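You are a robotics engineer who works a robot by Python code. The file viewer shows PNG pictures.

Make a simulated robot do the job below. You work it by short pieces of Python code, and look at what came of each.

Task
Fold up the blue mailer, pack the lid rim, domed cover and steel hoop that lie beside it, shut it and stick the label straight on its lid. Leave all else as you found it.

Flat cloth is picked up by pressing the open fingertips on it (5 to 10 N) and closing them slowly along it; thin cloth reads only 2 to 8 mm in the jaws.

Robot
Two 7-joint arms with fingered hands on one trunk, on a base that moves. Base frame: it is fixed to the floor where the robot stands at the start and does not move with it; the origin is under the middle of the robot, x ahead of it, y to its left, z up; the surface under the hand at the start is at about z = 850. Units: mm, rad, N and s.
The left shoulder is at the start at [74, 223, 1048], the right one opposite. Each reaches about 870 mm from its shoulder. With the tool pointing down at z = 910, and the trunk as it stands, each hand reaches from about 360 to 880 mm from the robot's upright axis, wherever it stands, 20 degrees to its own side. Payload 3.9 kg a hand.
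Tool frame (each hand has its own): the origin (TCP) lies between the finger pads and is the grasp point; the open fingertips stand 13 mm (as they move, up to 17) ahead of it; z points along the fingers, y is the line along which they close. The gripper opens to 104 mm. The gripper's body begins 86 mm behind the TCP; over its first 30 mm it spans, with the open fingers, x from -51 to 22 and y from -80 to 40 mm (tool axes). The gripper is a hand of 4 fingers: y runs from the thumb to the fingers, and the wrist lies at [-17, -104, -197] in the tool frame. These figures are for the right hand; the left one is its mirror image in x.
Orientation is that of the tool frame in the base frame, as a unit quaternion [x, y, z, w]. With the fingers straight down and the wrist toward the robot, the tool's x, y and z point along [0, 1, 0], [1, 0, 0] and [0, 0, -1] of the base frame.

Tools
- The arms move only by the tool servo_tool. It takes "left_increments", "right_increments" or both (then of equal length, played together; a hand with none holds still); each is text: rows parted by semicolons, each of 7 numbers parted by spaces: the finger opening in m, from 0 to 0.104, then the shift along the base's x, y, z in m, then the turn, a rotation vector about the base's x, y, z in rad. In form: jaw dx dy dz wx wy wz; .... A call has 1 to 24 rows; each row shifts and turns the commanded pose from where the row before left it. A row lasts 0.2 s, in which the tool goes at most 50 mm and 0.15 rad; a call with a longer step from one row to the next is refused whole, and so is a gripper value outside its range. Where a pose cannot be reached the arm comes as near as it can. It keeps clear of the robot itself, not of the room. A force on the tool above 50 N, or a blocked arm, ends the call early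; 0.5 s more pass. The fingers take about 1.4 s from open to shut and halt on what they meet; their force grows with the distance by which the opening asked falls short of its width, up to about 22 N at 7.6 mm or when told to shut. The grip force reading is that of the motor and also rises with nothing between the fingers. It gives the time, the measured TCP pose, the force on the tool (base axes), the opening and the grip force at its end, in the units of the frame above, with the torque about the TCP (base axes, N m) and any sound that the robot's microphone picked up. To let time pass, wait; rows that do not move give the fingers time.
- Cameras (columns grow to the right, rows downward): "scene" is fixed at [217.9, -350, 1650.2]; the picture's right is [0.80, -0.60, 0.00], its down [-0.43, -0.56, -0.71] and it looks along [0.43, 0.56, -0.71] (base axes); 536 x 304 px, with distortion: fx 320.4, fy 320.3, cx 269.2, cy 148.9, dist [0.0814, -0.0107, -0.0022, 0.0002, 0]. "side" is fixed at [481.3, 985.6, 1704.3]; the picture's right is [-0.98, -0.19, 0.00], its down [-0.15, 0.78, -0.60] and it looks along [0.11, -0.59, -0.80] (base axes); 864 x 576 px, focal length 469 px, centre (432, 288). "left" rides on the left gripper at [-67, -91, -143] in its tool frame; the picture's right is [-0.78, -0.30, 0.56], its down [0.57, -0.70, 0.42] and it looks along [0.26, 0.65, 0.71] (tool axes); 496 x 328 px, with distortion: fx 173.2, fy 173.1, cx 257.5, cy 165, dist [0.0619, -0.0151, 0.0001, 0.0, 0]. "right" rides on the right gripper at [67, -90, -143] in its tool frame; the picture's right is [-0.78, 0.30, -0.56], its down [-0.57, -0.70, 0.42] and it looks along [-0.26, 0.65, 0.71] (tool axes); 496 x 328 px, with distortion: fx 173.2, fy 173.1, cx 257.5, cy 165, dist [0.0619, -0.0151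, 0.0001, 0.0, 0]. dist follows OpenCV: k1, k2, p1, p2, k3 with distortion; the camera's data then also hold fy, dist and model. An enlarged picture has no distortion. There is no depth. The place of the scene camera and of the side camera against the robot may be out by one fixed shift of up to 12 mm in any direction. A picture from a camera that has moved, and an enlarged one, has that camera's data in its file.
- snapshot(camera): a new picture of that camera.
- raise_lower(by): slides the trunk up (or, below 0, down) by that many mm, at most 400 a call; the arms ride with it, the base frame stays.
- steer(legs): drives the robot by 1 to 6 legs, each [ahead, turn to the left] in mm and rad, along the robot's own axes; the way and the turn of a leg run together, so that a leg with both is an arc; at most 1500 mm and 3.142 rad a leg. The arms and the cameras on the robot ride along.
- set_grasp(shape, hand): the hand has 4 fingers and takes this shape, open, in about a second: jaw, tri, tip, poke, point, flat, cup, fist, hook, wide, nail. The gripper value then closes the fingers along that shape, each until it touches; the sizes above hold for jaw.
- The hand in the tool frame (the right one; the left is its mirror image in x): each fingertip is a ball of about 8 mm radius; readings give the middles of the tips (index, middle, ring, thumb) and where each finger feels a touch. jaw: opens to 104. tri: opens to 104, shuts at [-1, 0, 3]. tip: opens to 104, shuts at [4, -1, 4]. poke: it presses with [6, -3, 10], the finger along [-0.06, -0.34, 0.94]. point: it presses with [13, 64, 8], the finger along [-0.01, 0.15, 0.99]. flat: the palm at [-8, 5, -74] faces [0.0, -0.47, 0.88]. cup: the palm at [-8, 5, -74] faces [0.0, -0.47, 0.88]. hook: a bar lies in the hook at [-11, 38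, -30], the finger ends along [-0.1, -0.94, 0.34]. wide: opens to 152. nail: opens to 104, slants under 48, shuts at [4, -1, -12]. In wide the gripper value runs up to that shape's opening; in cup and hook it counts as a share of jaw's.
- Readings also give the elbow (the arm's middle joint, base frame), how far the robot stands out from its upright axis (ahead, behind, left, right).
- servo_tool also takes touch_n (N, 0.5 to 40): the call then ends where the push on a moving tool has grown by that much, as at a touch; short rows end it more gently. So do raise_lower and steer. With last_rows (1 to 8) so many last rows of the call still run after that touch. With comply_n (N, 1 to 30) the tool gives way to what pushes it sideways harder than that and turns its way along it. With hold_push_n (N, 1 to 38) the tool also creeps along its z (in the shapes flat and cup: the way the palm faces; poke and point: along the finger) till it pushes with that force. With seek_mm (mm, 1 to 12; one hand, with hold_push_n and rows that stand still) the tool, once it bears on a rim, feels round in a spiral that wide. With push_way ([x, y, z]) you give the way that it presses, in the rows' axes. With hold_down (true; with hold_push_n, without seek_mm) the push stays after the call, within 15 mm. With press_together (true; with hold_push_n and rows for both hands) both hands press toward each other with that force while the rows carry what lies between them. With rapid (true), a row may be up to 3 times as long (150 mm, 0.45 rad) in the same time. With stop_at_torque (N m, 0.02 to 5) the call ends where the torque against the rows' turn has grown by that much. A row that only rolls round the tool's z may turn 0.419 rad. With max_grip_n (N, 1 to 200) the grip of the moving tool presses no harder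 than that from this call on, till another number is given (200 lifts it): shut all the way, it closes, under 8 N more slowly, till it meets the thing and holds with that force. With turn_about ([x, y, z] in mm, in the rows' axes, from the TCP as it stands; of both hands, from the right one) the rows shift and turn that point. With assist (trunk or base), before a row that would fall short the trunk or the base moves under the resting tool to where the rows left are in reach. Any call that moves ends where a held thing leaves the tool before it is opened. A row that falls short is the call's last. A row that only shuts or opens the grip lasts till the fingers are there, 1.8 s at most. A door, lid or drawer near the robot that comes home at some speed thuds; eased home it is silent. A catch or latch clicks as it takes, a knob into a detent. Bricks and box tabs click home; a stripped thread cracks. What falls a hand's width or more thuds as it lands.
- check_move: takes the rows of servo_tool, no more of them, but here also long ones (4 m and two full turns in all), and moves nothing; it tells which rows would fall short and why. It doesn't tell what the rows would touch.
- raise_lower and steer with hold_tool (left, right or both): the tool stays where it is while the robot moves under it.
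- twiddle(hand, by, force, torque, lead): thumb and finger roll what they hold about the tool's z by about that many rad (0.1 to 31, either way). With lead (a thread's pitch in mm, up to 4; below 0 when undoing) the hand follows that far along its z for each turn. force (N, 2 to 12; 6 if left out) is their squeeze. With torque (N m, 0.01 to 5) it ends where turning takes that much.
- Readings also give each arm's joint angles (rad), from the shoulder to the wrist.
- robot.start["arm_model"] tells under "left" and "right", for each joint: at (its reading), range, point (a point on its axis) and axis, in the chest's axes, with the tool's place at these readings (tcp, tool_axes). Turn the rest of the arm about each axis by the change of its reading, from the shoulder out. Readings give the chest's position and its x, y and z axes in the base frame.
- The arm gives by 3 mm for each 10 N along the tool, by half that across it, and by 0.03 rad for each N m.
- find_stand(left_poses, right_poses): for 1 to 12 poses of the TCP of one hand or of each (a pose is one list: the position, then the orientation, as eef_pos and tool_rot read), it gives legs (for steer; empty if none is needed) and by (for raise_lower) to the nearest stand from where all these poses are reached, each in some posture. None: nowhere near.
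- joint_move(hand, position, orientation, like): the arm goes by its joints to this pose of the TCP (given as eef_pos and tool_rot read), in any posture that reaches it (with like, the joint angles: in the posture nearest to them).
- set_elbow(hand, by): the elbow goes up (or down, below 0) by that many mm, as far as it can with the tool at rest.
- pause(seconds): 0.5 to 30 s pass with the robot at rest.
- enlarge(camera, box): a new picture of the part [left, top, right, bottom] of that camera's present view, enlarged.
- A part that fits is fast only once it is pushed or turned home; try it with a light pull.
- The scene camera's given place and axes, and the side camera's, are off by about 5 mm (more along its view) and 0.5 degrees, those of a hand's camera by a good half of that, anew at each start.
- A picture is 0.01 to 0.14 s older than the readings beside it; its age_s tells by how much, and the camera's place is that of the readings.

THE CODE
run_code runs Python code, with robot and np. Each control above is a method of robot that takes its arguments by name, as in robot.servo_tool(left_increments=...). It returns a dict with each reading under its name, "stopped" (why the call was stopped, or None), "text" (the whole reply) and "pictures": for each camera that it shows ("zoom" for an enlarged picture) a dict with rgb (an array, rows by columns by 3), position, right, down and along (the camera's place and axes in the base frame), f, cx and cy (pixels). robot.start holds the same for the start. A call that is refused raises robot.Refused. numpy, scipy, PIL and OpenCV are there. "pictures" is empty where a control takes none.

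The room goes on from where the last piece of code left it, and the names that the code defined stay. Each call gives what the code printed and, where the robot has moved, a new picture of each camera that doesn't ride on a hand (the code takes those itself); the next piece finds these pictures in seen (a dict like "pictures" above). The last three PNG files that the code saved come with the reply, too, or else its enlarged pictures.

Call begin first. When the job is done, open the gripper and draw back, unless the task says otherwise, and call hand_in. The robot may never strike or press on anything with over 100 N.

Request:
begin()

```text
The code runs in /workdir/runs/start0.
t: 0.0
left_eef_pos: [444.5, 403.9, 1033.2]
left_tool_rot: [0.708, 0.707, 0.001, 0.0]
left_wrist_force: [-0.6, -0.2, -0.4]
left_wrist_torque: [0.0, 0.0, 0.02]
left_grip_width: 103.6
left_finger_force: 0.0
left_shape: jaw
left_fingertips: [[-11.9, 59.5, 3.3], [11.4, 59.5, 4.1], [35.1, 60.0, 0.0], [-0.2, -60.3, 1.3]]
left_joint angles: [0.22, 1.127, 0.574, 2.258, 1.281, -1.906, 0.473]
left_elbow: [139.6, 486.3, 948.9]
right_eef_pos: [584.2, 0.1, 1021.7]
right_tool_rot: [0.707, 0.707, 0.0, 0.0]
right_wrist_force: [0.6, -0.4, 0.2]
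right_wrist_torque: [-0.03, 0.0, -0.01]
right_grip_width: 103.6
right_finger_force: 0.1
right_shape: jaw
right_fingertips: [[12.5, 59.9, 3.2], [-10.7, 60.0, 3.6], [-35.1, 59.4, 0.6], [0.1, -59.9, 0.4]]
right_joint angles: [1.26, 0.501, -0.689, 1.826, 0.763, -1.93, 1.127]
right_elbow: [370.6, -277.2, 1009.1]
trunk travel left (down, up): [-500.0, 440.0]
robot x, y, heading: [-1.7, -0.3, 0.005]
stands out: [663.0, 235.0, 565.0, 343.0]
chest position: [0.0, -0.4, 1047.6]
chest axes: [[1.0, 0.0, -0.0002], [0.0, 1.0, -0.0001], [0.0002, 0.0001, 1.0]]
at 0 s; pictures: scene, side
```

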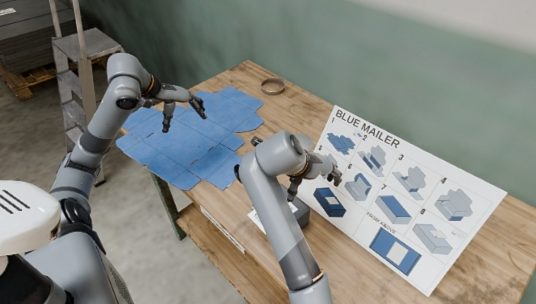

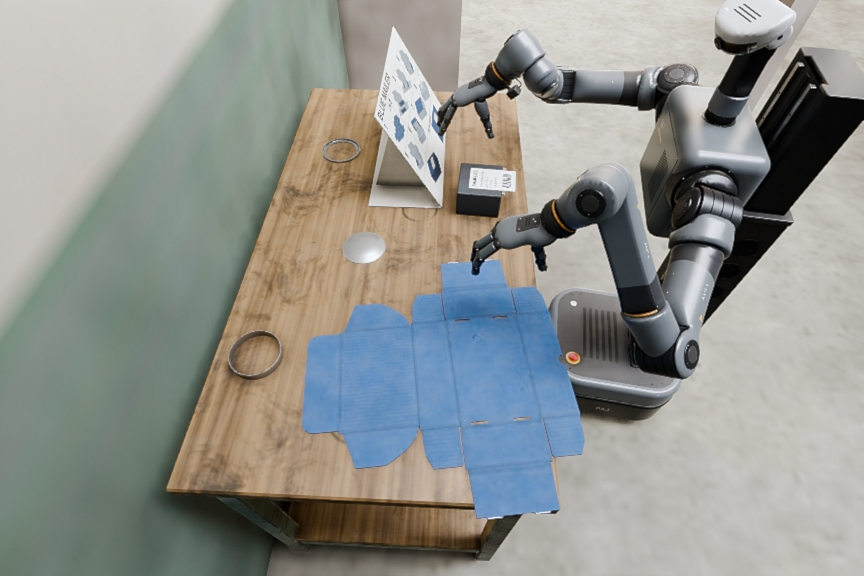

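```python
import time
from PIL import Image
print(robot.start.keys())
print(robot.start['text'][:3000])
def save(p,name,scale=1):
    im=Image.fromarray(p['rgb'])
    if scale!=1: im=im.resize((int(im.width*scale),int(im.height*scale)),Image.LANCZOS)
    im.save(name)
r=robot.enlarge(camera='scene',box=[290,95,515,300]); z=r['pictures']['zoom']; print(z['rgb'].shape, {k:v for k,v in z.items() if k!='rgb'}); save(z,'a.png')
r=robot.enlarge(camera='side',box=[280,240,600,540]); z=r['pictures']['zoom']; print(z['rgb'].shape); save(z,'b.png')
```

```text
dict_keys(['stopped', 'text', 't', 'left_eef_pos', 'left_tool_rot', 'left_wrist_force', 'left_wrist_torque', 'left_grip_width', 'left_finger_force', 'left_shape', 'left_fingertips', 'left_joint angles', 'left_elbow', 'right_eef_pos', 'right_tool_rot', 'right_wrist_force', 'right_wrist_torque', 'right_grip_width', 'right_finger_force', 'right_shape', 'right_fingertips', 'right_joint angles', 'right_elbow', 'trunk travel left (down, up)', 'robot x, y, heading', 'stands out', 'chest position', 'chest axes', 'pictures', 'arm_model'])
t: 0.0
left_eef_pos: [444.5, 403.9, 1033.2]
left_tool_rot: [0.708, 0.707, 0.001, 0.0]
left_wrist_force: [-0.6, -0.2, -0.4]
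left_wrist_torque: [0.0, 0.0, 0.02]
left_grip_width: 103.6
left_finger_force: 0.0
left_shape: jaw
left_fingertips: [[-11.9, 59.5, 3.3], [11.4, 59.5, 4.1], [35.1, 60.0, 0.0], [-0.2, -60.3, 1.3]]
left_joint angles: [0.22, 1.127, 0.574, 2.258, 1.281, -1.906, 0.473]
left_elbow: [139.6, 486.3, 948.9]
right_eef_pos: [584.2, 0.1, 1021.7]
right_tool_rot: [0.707, 0.707, 0.0, 0.0]
right_wrist_force: [0.6, -0.4, 0.2]
right_wrist_torque: [-0.03, 0.0, -0.01]
right_grip_width: 103.6
right_finger_force: 0.1
right_shape: jaw
right_fingertips: [[12.5, 59.9, 3.2], [-10.7, 60.0, 3.6], [-35.1, 59.4, 0.6], [0.1, -59.9, 0.4]]
right_joint angles: [1.26, 0.501, -0.689, 1.826, 0.763, -1.93, 1.127]
right_elbow: [370.6, -277.2, 1009.1]
trunk travel left (down, up): [-500.0, 440.0]
robot x, y, heading: [-1.7, -0.3, 0.005]
stands out: [663.0, 235.0, 565.0, 343.0]
chest position: [0.0, -0.4, 1047.6]
chest axes: [[1.0, 0.0, -0.0002], [0.0, 1.0, -0.0001], [0.0002, 0.0001, 1.0]]
(306, 536, 3) {'position': array([ 217.9, -350. , 1650.2]), 'right': array([ 0.7973, -0.6036,  0.    ]), 'down': array([-0.4275, -0.5646, -0.7061]), 'along': array([ 0.4262,  0.5629, -0.7081]), 'f': 484.2, 'cx': 130.2, 'cy': 81.0, 'age_s': 0.043}
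(576, 864, 3)
at 0 s; pictures: a.png, b.png
```

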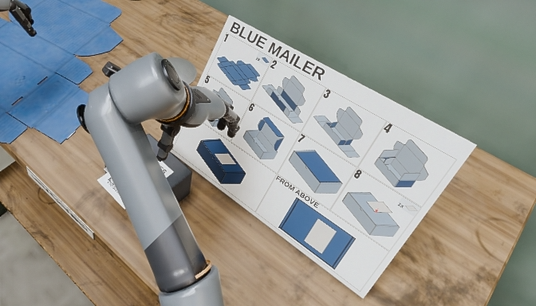

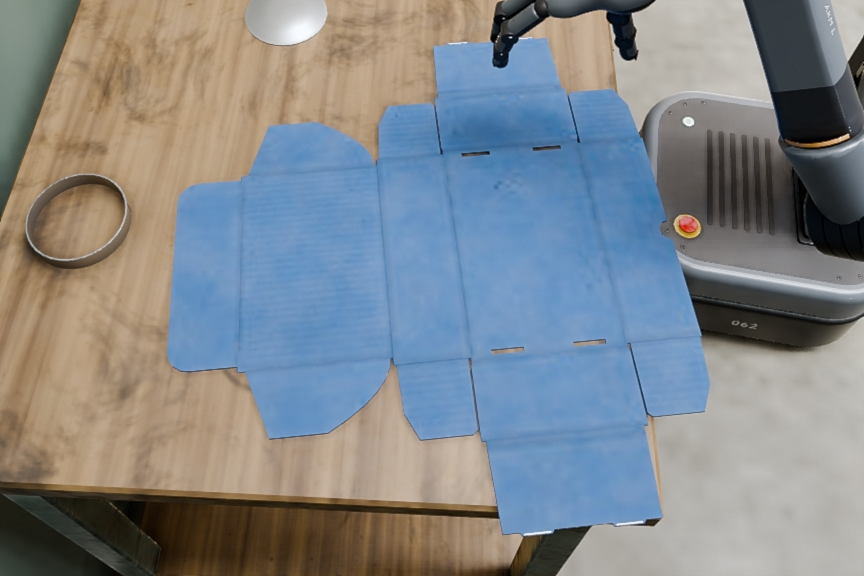

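```python
for c in ['left','right']:
    r=robot.snapshot(camera=c); p=r['pictures'][c]; save(p,c+'.png',2); print({k:v for k,v in p.items() if k!='rgb'})
print(robot.start['arm_model'])
```

```text
{'position': array([ 355.2,  336.4, 1175.8]), 'right': array([-0.2972, -0.7758, -0.5566]), 'down': array([-0.7013,  0.5729, -0.4242]), 'along': array([ 0.648 ,  0.2643, -0.7143]), 'f': 173.2, 'cx': 257.5, 'cy': 165.0, 'fy': 173.1, 'dist': array([ 0.0619, -0.0151,  0.0001,  0.    ,  0.    ]), 'model': 'radial', 'age_s': 0.043}
{'position': array([ 494.8,   68.2, 1163.5]), 'right': array([ 0.2971, -0.7753,  0.5574]), 'down': array([-0.7002, -0.5737, -0.4248]), 'along': array([ 0.6492, -0.2641, -0.7133]), 'f': 173.2, 'cx': 257.5, 'cy': 165.0, 'fy': 173.1, 'dist': array([ 0.0619, -0.0151,  0.0001,  0.    ,  0.    ]), 'model': 'radial', 'age_s': 0.021}
{'left': {'at': [0.21956, 1.12818, 0.57369, 2.25846, 1.2802, -1.90677, 0.47333], 'range': [[-1.15192, 2.96706], [-0.40143, 2.56563], [-2.56563, 2.56563], [0.03491, 2.51327], [-2.86234, 2.86234], [-2.00713, 2.00713], [-3.00197, 3.00197]], 'point': [[69.8, 153.4, 0.1], [74.3, 222.8, 0.6], [87.1, 300.7, -35.2], [138.7, 488.1, -99.2], [207.5, 465.3, -12.4], [339.5, 420.3, 182.7], [372.6, 420.3, 138.8]], 'axis': [[0.0, -0.9553, -0.2957], [0.976, -0.0644, 0.2082], [-0.1473, -0.8989, 0.4126], [0.6646, -0.3989, -0.6318], [-0.4726, 0.4306, -0.769], [-0.3641, -0.89, -0.2745], [-0.6019, -0.0001, 0.7986]], 'slides': [False, False, False, False, False, False, False], 'tcp': [443.9, 403.5, -13.8], 'tool_axes': [[0.0001, 1.0, 0.0001], [1.0, -0.0001, 0.0001], [0.0001, 0.0001, -1.0]]}, 'right': {'at': [1.25995, 0.50039, -0.68923, 1.82649, 0.76358, -1.93033, 1.12678], 'range': [[-1.15192, 2.96706], [-0.40143, 2.56563], [-2.56563, 2.56563], [0.03491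, 2.51327], [-2.86234, 2.86234], [-2.00713, 2.00713], [-3.00197, 3.00197]], 'point': [[69.8, -153.7, 0.1], [89.4, -219.0, 13.7], [170.3, -243.2, -6.1], [369.8, -275.7, -37.8], [411.3, -185.5, 16.3], [481.0, -16.0, 171.0], [514.1, -16.0, 127.0]], 'axis': [[0.0, -0.9554, 0.2954], [-0.3058, -0.2812, -0.9096], [0.933, -0.2788, -0.2275], [0.0481, -0.5299, 0.8467], [0.109, 0.8454, 0.5229], [0.7213, -0.4292, 0.5436], [0.6019, 0.0002, -0.7986]], 'slides': [False, False, False, False, False, False, False], 'tcp': [585.4, 0.8, -25.6], 'tool_axes': [[-0.0004, 1.0, -0.0001], [1.0, 0.0004, 0.0001], [0.0001, -0.0001, -1.0]]}}
at 0 s; pictures: left.png, right.png
```

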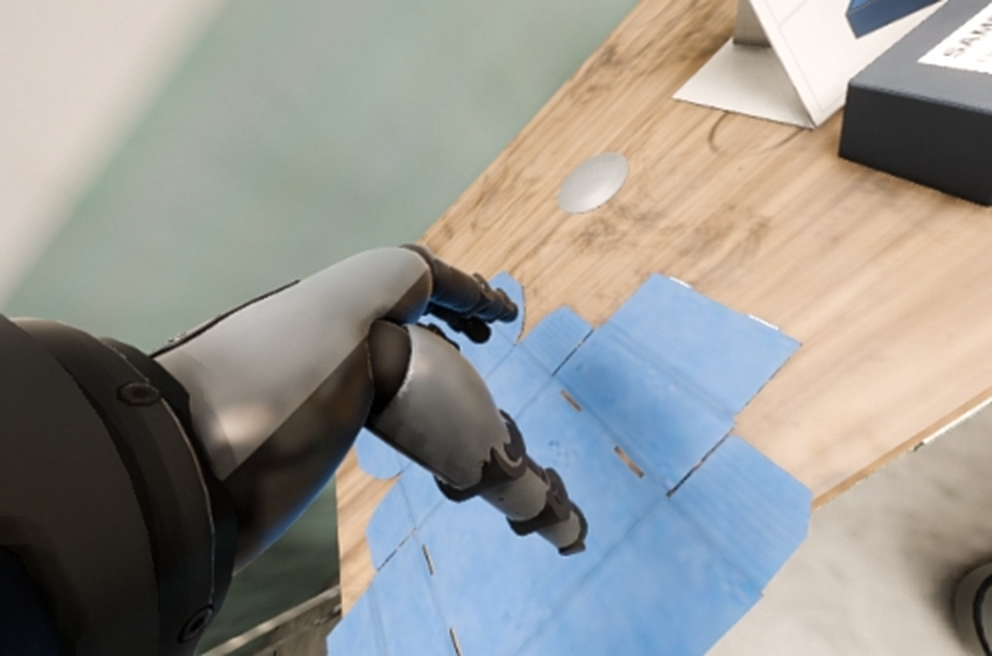

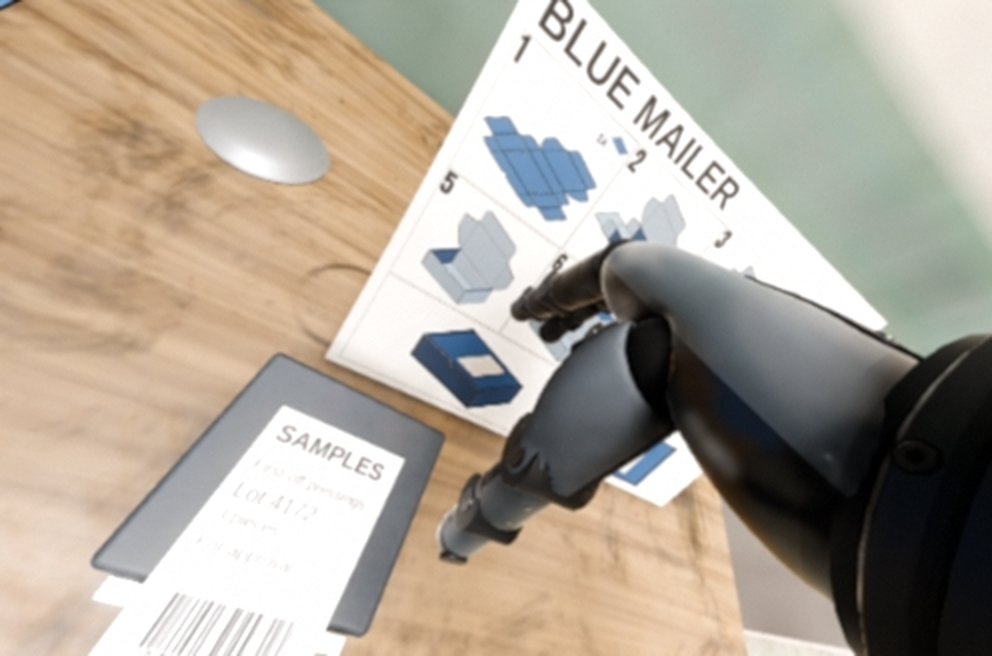

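```python
lib = r'''
import numpy as np, cv2, time
from PIL import Image, ImageDraw
from scipy.spatial.transform import Rotation as Rot, Slerp
np.set_printoptions(precision=1, suppress=True, linewidth=160)
ST={}
def upd(r):
    for k,v in r.items():
        if k not in('pictures','text'): ST[k]=v
    return r
def save(p,name,scale=1):
    im=Image.fromarray(p['rgb'] if isinstance(p,dict) else p)
    if scale!=1: im=im.resize((int(im.width*scale),int(im.height*scale)),Image.LANCZOS)
    im.save(name)
def snap(c):
    return robot.snapshot(camera=c)['pictures'][c]
def zoom(c,box):
    return robot.enlarge(camera=c,box=[int(b) for b in box])['pictures']['zoom']
def ray(p,u,v):
    f=p['f']; fy=p.get('fy',f)
    x=(u-p['cx'])/f; y=(v-p['cy'])/fy
    if p.get('dist') is not None:
        K=np.array([[f,0,p['cx']],[0,fy,p['cy']],[0,0,1.]])
        x,y=cv2.undistortPoints(np.array([[[u,v]]],float),K,np.array(p['dist'],float))[0,0]
    d=x*np.array(p['right'])+y*np.array(p['down'])+np.array(p['along'])
    return np.array(p['position'],float), d/np.linalg.norm(d)
def onz(p,u,v,z):
    o,d=ray(p,u,v); return o+d*(z-o[2])/d[2]
def proj(p,P):
    P=np.atleast_2d(np.array(P,float))-np.array(p['position'])
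    x=P@np.array(p['right']); y=P@np.array(p['down']); z=P@np.array(p['along'])
    x=x/z;y=y/z
    if p.get('dist') is not None:
        k1,k2,p1,p2,k3=p['dist']; r2=x*x+y*y; s=1+k1*r2+k2*r2*r2+k3*r2**3
        x,y=x*s+2*p1*x*y+p2*(r2+2*x*x), y*s+p1*(r2+2*y*y)+2*p2*x*y
    return np.stack([x*p['f']+p['cx'],y*p.get('fy',p['f'])+p['cy']],1)
def tri(rays):
    A=np.zeros((3,3));b=np.zeros(3)
    for o,d in rays:
        M=np.eye(3)-np.outer(d,d);A+=M;b+=M@o
    P=np.linalg.solve(A,b)
    return P,[float(np.linalg.norm(np.cross(P-o,d))) for o,d in rays]
def ortho(p,x0,x1,y0,y1,z,s=2.0,grid=50):
    # picture up = +x, picture right = -y
    xs=np.arange(x1,x0,-1/s); ys=np.arange(y1,y0,-1/s)
    Y,X=np.meshgrid(ys,xs)
    uv=proj(p,np.stack([X.ravel(),Y.ravel(),np.full(X.size,z)],1)).astype(np.float32)
    im=cv2.remap(p['rgb'],uv[:,0].reshape(X.shape),uv[:,1].reshape(X.shape),cv2.INTER_CUBIC)
    if grid:
        im=Image.fromarray(im);d=ImageDraw.Draw(im,'RGBA')
        for x in range(int(np.ceil(x0/grid)*grid),int(x1)+1,grid):
            d.line([(0,(x1-x)*s),(im.width,(x1-x)*s)],fill=(255,0,0,70)); d.text((2,(x1-x)*s),str(x),fill=(255,255,0,255))
        for y in range(int(np.ceil(y0/grid)*grid),int(y1)+1,grid):
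            d.line([((y1-y)*s,0),((y1-y)*s,im.height)],fill=(255,0,0,70)); d.text(((y1-y)*s+2,2),str(y),fill=(255,255,0,255))
        im=np.array(im)
    return im
def pose(h):
    return np.array(ST[h+'_eef_pos'],float), Rot.from_quat(ST[h+'_tool_rot'])
'''
open('lib.py','w').write(lib); exec(lib)
upd(robot.start)
save(zoom('scene',[380,130,500,220]),'a.png',2)
save(zoom('scene',[340,180,480,290]),'b.png',2)
save(zoom('right',[190,10,370,215]),'c.png',2)
```

```text
at 0 s; pictures: a.png, b.png, c.png
```

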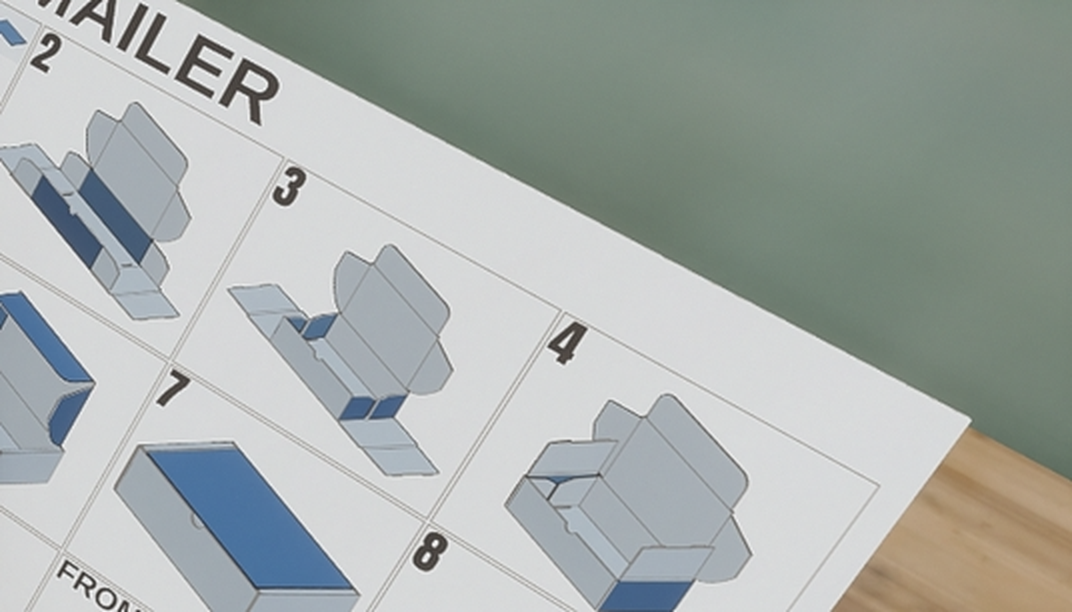

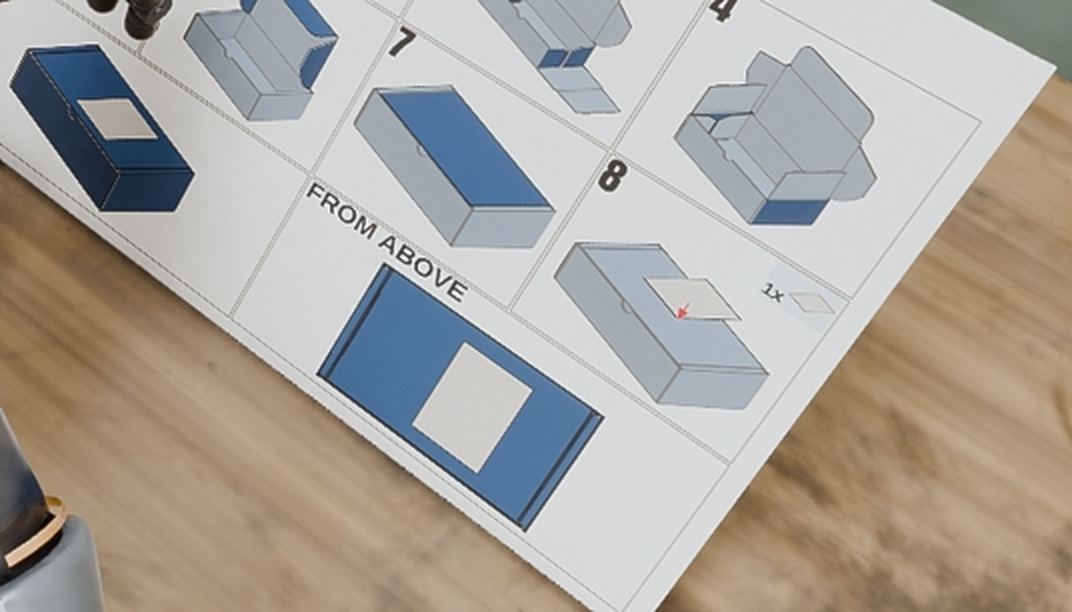

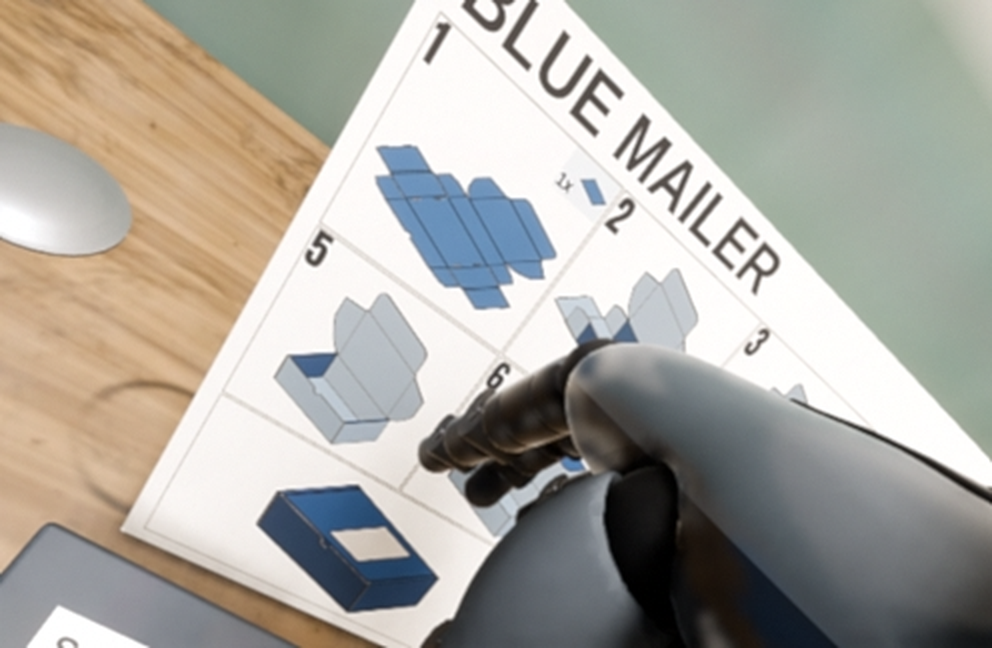

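```python
S0=zoom('side',[280,240,600,540]); 
im=ortho(S0,300,950,200,850,852,s=1.6); save(im,'a.png')
C0=zoom('scene',[100,50,300,200]); save(ortho(C0,300,1050,200,850,852,s=1.4),'b.png')
F0=snap('side'); save(ortho(F0,300,1150,-500,850,850,s=0.9,grid=100),'c.png')
```

```text
at 0 s; pictures: a.png, b.png, c.png
```

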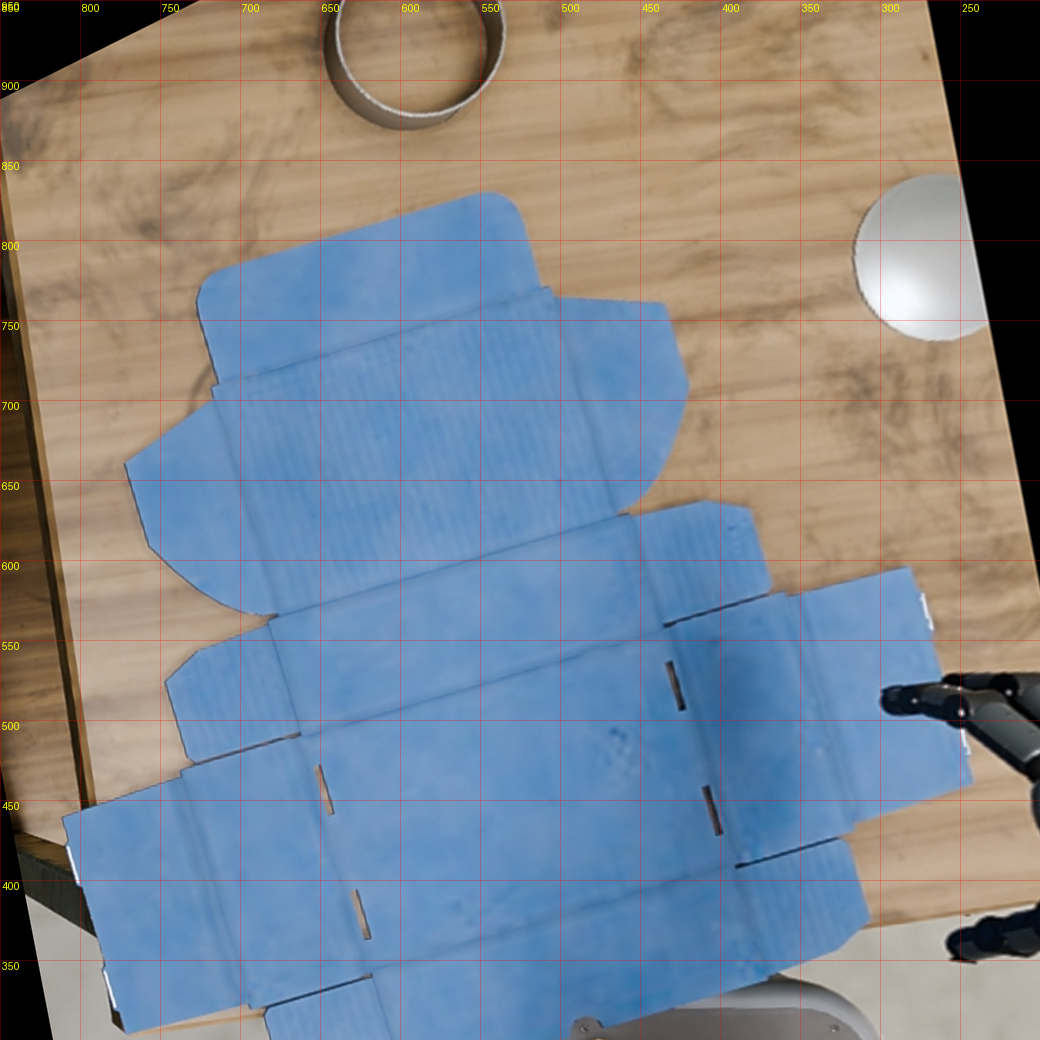

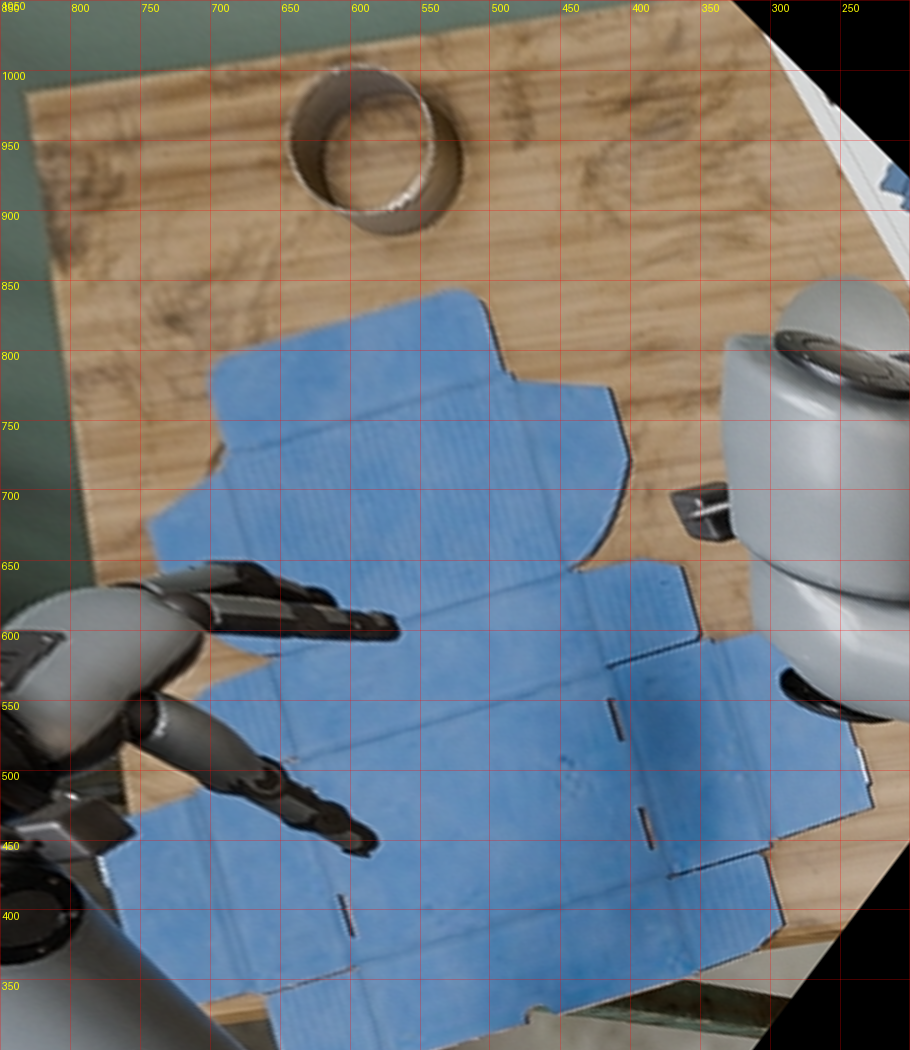

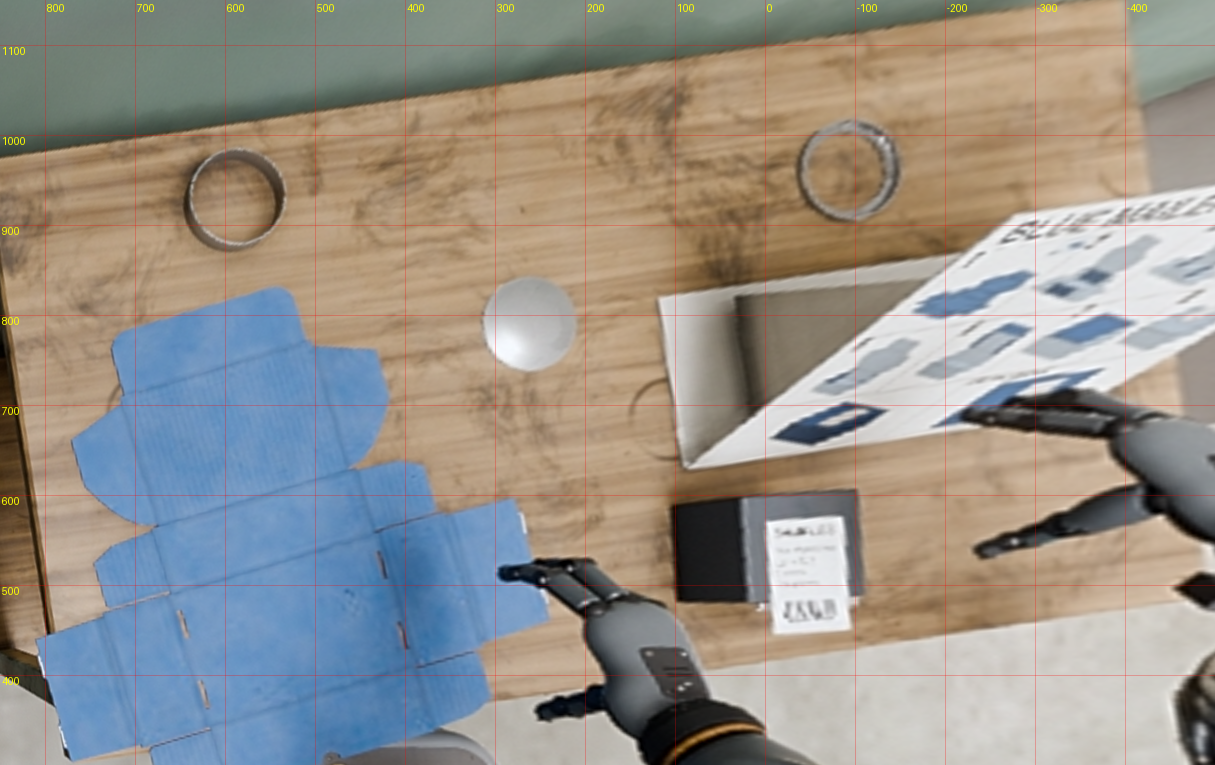

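```python
a=zoom('side',[215,310,305,390])['rgb']; b=zoom('side',[320,215,410,275])['rgb']; c=zoom('side',[300,120,390,180])['rgb']; d=zoom('side',[440,155,530,225])['rgb']
save(np.vstack([np.hstack([a,b]),np.hstack([c,d])]),'a.png',0.8)
save(zoom('scene',[0,0,200,200]),'b.png',2)
save(zoom('side',[420,230,600,350]),'c.png')
```

```text
at 0 s; pictures: a.png, b.png, c.png
```

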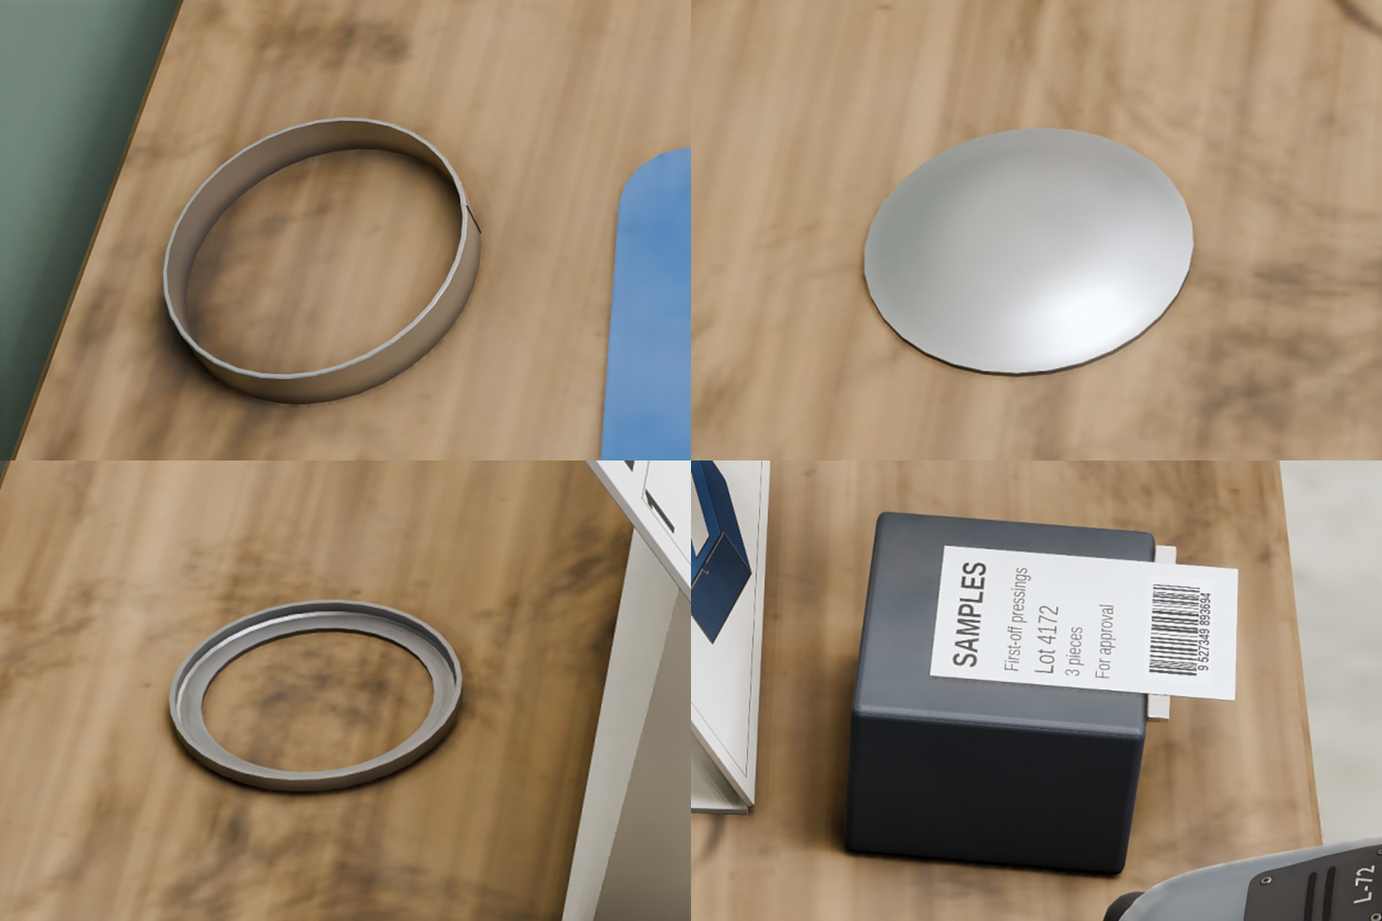

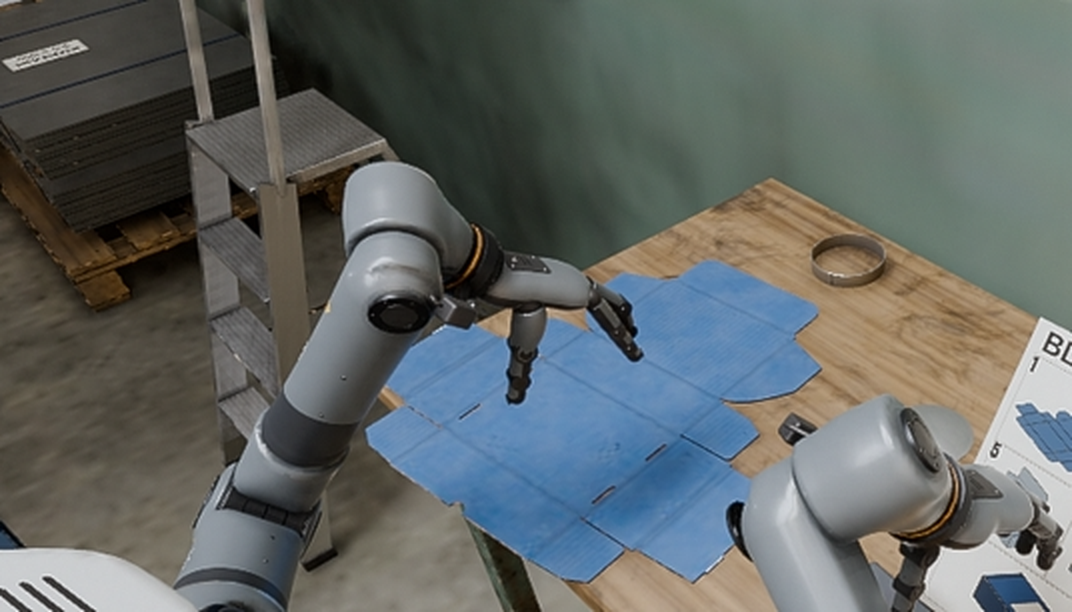

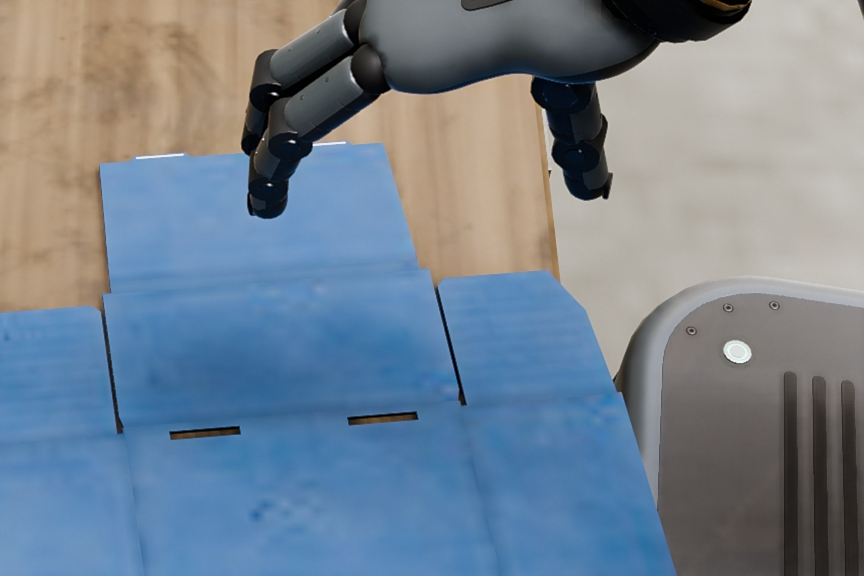

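```python
sc=snap('scene'); sd=snap('side')
z=zoom('scene',[0,0,200,200])
print('ladder foot',onz(z,320/2,565/2,0))
for zz in (600,800,1000): print('ladder platform',zz,onz(z,290/2,190/2,zz),onz(z,190/2,125/2,zz),onz(z,390/2,145/2,zz))
for zz in (150,250): print('base',zz,[onz(sd,u,v,zz) for u,v in [(551,300),(575,400),(680,400),(640,292)]])
print('table',[onz(sd,u,v,850) for u,v in [(166,488),(558,505),(314,89),(517,91)]])
print('leg',onz(sd,483,560,0),onz(sd,300,548,0))
save(zoom('side',[440,250,760,576]),'a.png')
save(zoom('scene',[120,160,300,300]),'b.png',2)
```

```text
ladder foot [ 147.4 1353.5    0. ]
ladder platform 600 [ 425.2 1748.4  600. ] [ 330.4 2165.7  600. ] [ 651.1 1809.7  600. ]
ladder platform 800 [ 385.7 1348.8  800. ] [ 308.9 1686.6  800. ] [ 568.6 1398.4  800. ]
ladder platform 1000 [ 346.2  949.2 1000. ] [ 287.5 1207.5 1000. ] [ 486.1  987.1 1000. ]
base 150 [array([ 215.5, -194.9,  150. ]), array([115.6, 225.7, 150. ]), array([-247. ,  155.8,  150. ]), array([-143.2, -305.2,  150. ])]
base 250 [array([ 232.6, -118.9,  250. ]), array([139.1, 274.6, 250. ]), array([-200.1,  209.2,  250. ]), array([-103. , -222.2,  250. ])]
table [array([972.1, 865.4, 850. ]), array([306.8, 764.9, 850. ]), array([1149.2, -390.6,  850. ]), array([ 480.3, -507.1,  850. ])]
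leg [361.5 753.9   0. ] [942.4 831.7   0. ]
at 0 s; pictures: a.png, b.png
```

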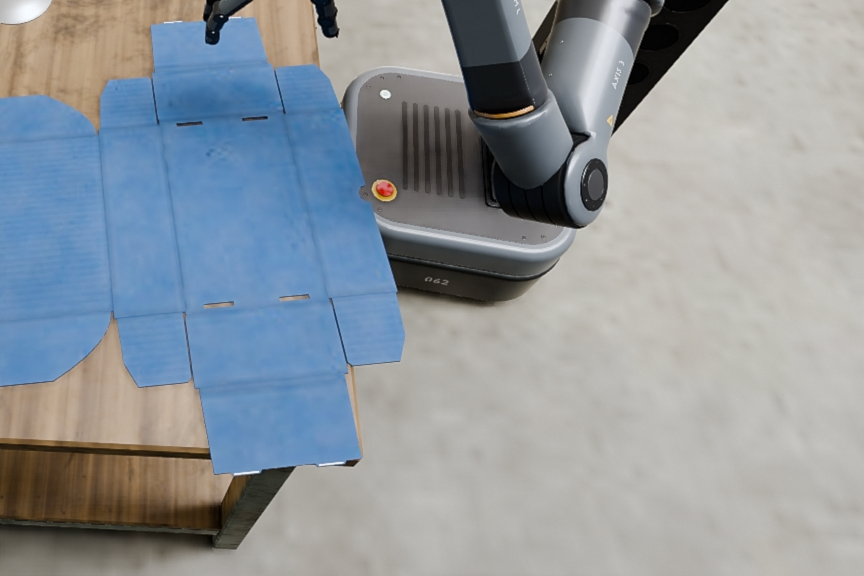

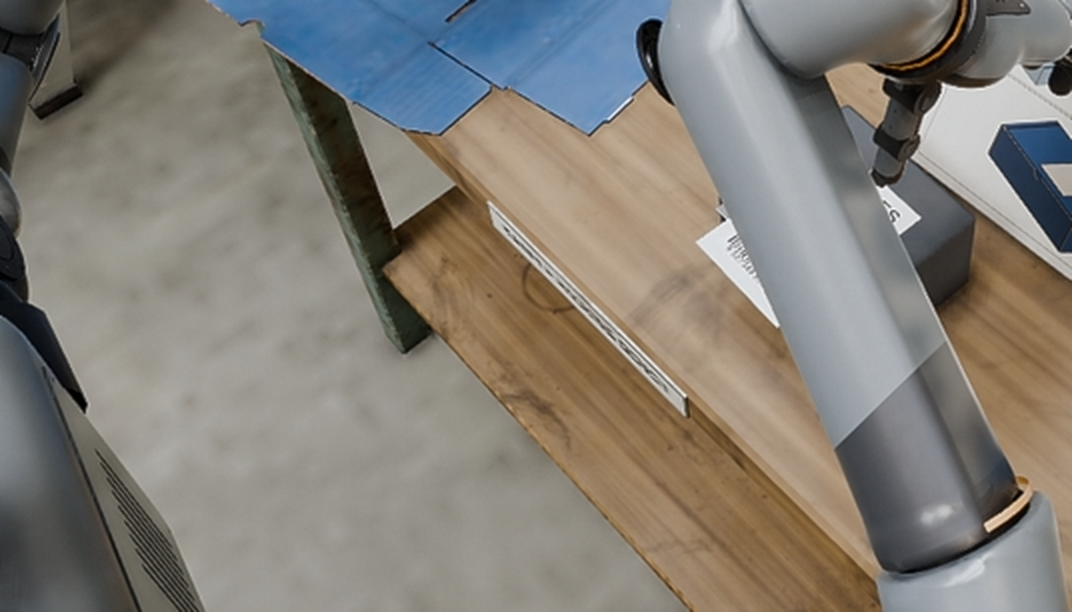

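```python
lib2 = r'''
R0=Rot.from_quat([0.70710678,0.70710678,0,0])
def Rx(a): return Rot.from_euler('x',a,degrees=True)
def Ry(a): return Rot.from_euler('y',a,degrees=True)
def Rz(a): return Rot.from_euler('z',a,degrees=True)
JAW={'left':0.104,'right':0.104}
def brief(r=None,hands=('left','right')):
    if r is not None and r.get('stopped'): print('STOPPED:',r['stopped'])
    if r is not None:
        for k in r:
            if k not in KNOWN: print('  *',k,':',r[k])
    for h in hands:
        print(' ',h,'pos',np.array(ST[h+'_eef_pos']),'F',ST[h+'_wrist_force'],'T',ST[h+'_wrist_torque'],'w',ST[h+'_grip_width'],'gf',ST[h+'_finger_force'])
KNOWN=set(robot.start.keys())
def mkrows(paths,step,astep):
    # paths: hand -> list of (pos,rot,jaw); all of equal length
    cur={h:(*pose(h),JAW[h]) for h in paths}
    n=len(next(iter(paths.values())))
    rows={h:[] for h in paths}
    for i in range(n):
        k=1; tg={}
        for h in paths:
            w=paths[h][i]
            p=cur[h][0] if w[0] is None else np.array(w[0],float)
            R=cur[h][1] if (len(w)<2 or w[1] is None) else w[1]
            j=cur[h][2] if (len(w)<3 or w[2] is None) else w[2]
            tg[h]=(p,R,j)
            k=max(k,int(np.ceil(np.linalg.norm(p-cur[h][0])/step-1e-6)),int(np.ceil((R*cur[h][1].inv()).magnitude()/astep-1e-6)))
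        for h in paths:
            dp=(tg[h][0]-cur[h][0])/k/1000; dw=(tg[h][1]*cur[h][1].inv()).as_rotvec()/k
            for s in range(k): rows[h].append([cur[h][2]+(tg[h][2]-cur[h][2])*(s+1)/k,*dp,*dw])
            cur[h]=tg[h]
    return rows
def fmt(rows): return '; '.join(' '.join('%.6f'%x for x in r) for r in rows)
def play(rows,quiet=False,**kw):
    n=len(next(iter(rows.values()))); r=None
    for i in range(0,n,24):
        a={h+'_increments':fmt(rows[h][i:i+24]) for h in rows}
        r=upd(robot.servo_tool(**a,**kw))
        for h in rows: JAW[h]=rows[h][min(n,i+24)-1][0]
        if r.get('stopped'): break
        if i+24<n and not quiet:
            for k in r:
                if k not in KNOWN: print('  *',k,':',r[k])
    if not quiet: brief(r,list(rows))
    return r
def go(left=None,right=None,step=30,astep=0.1,quiet=False,**kw):
    paths={h:(v if isinstance(v,list) else [v]) for h,v in (('left',left),('right',right)) if v is not None}
    return play(mkrows(paths,step,astep),quiet,**kw)
def mv(h,p=None,R=None,j=None,**kw): return go(**{h:(p,R,j)},**kw)
def path(h,wps,**kw): return go(**{h:list(wps)},**kw)
def rel(h,d,j=None,**kw):
    d=np.array(d,float); step=kw.pop('step',30); k=max(1,int(np.ceil(np.linalg.norm(d)/step)))
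    j=JAW[h] if j is None else j
    return play({h:[[j,*(d/k/1000),0,0,0]]*k},**kw)
def still(h,n=3,j=None,**kw):
    j=JAW[h] if j is None else j
    return play({h:[[j,0,0,0,0,0,0]]*n},**kw)
def chk(left=None,right=None):
    paths={h:(v if isinstance(v,list) else [v]) for h,v in (('left',left),('right',right)) if v is not None}
    rows=mkrows(paths,1e5,10)
    r=robot.check_move(**{h+'_increments':fmt(rows[h]) for h in rows}); return r['text']
def shape(h,s):
    r=upd(robot.set_grasp(shape=s,hand=h)); JAW[h]=0.152 if s=='wide' else 0.104
    return r
'''
open('lib2.py','w').write(lib2); exec(lib2)
r=upd(robot.raise_lower(by=120)); print(r['text'])
r=upd(robot.steer(legs=[[0,1.788],[361,0],[0,-1.495]])); print(r['text'])
```

```text
t: 2.0
left_eef_pos: [445.1, 403.7, 1152.4]
left_tool_rot: [0.708, 0.707, 0.001, 0.0]
left_wrist_force: [-0.3, -0.1, 0.7]
left_wrist_torque: [-0.02, 0.04, -0.02]
left_grip_width: 103.6
left_finger_force: 0.2
left_shape: jaw
left_fingertips: [[-11.9, 59.5, 3.3], [11.4, 59.5, 4.1], [35.1, 60.0, 0.0], [-0.2, -60.3, 1.3]]
left_joint angles: [0.218, 1.127, 0.572, 2.258, 1.279, -1.904, 0.473]
left_elbow: [139.9, 485.6, 1068.7]
right_eef_pos: [586.4, 0.9, 1140.7]
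right_tool_rot: [0.707, 0.707, 0.0, 0.0]
right_wrist_force: [0.3, 0.4, -0.3]
right_wrist_torque: [-0.01, 0.0, -0.01]
right_grip_width: 103.6
right_finger_force: 0.1
right_shape: jaw
right_fingertips: [[12.5, 59.9, 3.2], [-10.7, 60.0, 3.6], [-35.2, 60.4, -0.2], [0.1, -59.9, 0.4]]
right_joint angles: [1.26, 0.499, -0.689, 1.826, 0.761, -1.93, 1.126]
right_elbow: [369.2, -275.3, 1128.4]
trunk travel left (down, up): [-620.0, 320.0]
robot x, y, heading: [-1.7, -0.3, 0.005]
stands out: [664.0, 235.0, 565.0, 343.0]
chest position: [0.5, 0.1, 1168.7]
chest axes: [[1.0, 0.0, -0.0006], [0.0, 1.0, -0.0003], [0.0006, 0.0003, 1.0]]
t: 12.4
left_eef_pos: [221.4, 877.5, 1151.1]
left_tool_rot: [0.592, 0.806, 0.0, 0.0]
left_wrist_force: [0.4, -0.1, 0.6]
left_wrist_torque: [0.0, -0.02, 0.05]
left_grip_width: 103.6
left_finger_force: 0.1
left_shape: jaw
left_fingertips: [[-11.9, 59.5, 3.3], [11.4, 59.5, 4.1], [35.1, 60.0, 0.0], [-0.2, -60.3, 1.3]]
left_joint angles: [0.218, 1.127, 0.574, 2.258, 1.281, -1.906, 0.473]
left_elbow: [-95.3, 868.4, 1069.1]
right_eef_pos: [477.1, 534.6, 1140.4]
right_tool_rot: [0.592, 0.806, 0.0, -0.001]
right_wrist_force: [-0.6, 0.1, 0.1]
right_wrist_torque: [-0.04, -0.01, -0.01]
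right_grip_width: 103.6
right_finger_force: 0.1
right_shape: jaw
right_fingertips: [[12.5, 59.9, 3.2], [-10.7, 60.0, 3.6], [-35.2, 60.4, -0.2], [0.1, -59.9, 0.4]]
right_joint angles: [1.258, 0.497, -0.689, 1.826, 0.761, -1.93, 1.126]
right_elbow: [354.2, 208.6, 1130.0]
trunk travel left (down, up): [-620.0, 320.0]
robot x, y, heading: [-81.2, 362.0, 0.302]
stands out: [663.0, 236.0, 566.0, 342.0]
chest position: [-80.3, 360.1, 1167.4]
chest axes: [[0.9544, 0.2985, 0.0], [-0.2985, 0.9544, -0.0006], [-0.0002, 0.0005, 1.0]]
at 12 s; pictures: scene, side
```

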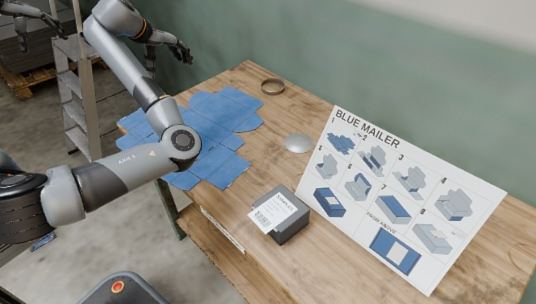

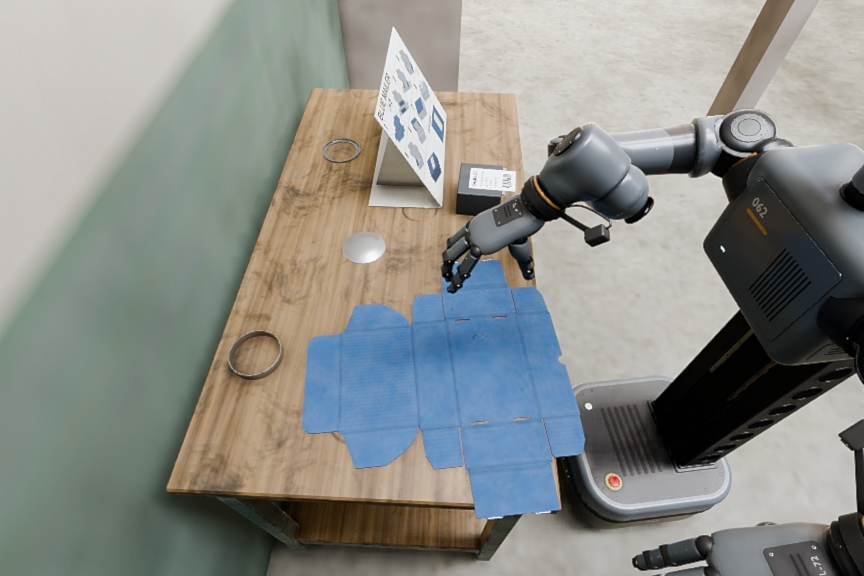

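```python
sc=snap('scene')
cor=[onz(sc,*uv,850) for uv in [(428,296)]]
# rectify card via homography of a zoom
z=zoom('scene',[295,100,515,300])
P=[ray(sc,*uv) for uv in [(334.5,105),(506.5,193),(428,296),(296,196)]]
P=[o+d*1000 for o,d in P]
W,H=1500,1100
dst=np.float32([[0,0],[W,0],[W,H],[0,H]])
out=np.zeros((H,W,3),np.uint8)
for box in [[295,100,405,165],[295,150,405,215],[295,195,405,260],[360,110,470,175],[360,160,470,225],[350,200,460,265],[350,240,460,304],[410,140,520,205],[410,190,520,255]]:
    z=zoom('scene',box); src=proj(z,P).astype(np.float32); M=cv2.getPerspectiveTransform(src,dst)
    w=cv2.warpPerspective(z['rgb'],M,(W,H),flags=cv2.INTER_CUBIC); m=cv2.warpPerspective(np.full(z['rgb'].shape[:2],255,np.uint8),M,(W,H)); m=cv2.erode(m,np.ones((7,7)))==255
    out[m]=w[m]
save(out,'a.png'); CARD=out
```

```text
at 12 s; pictures: a.png
```

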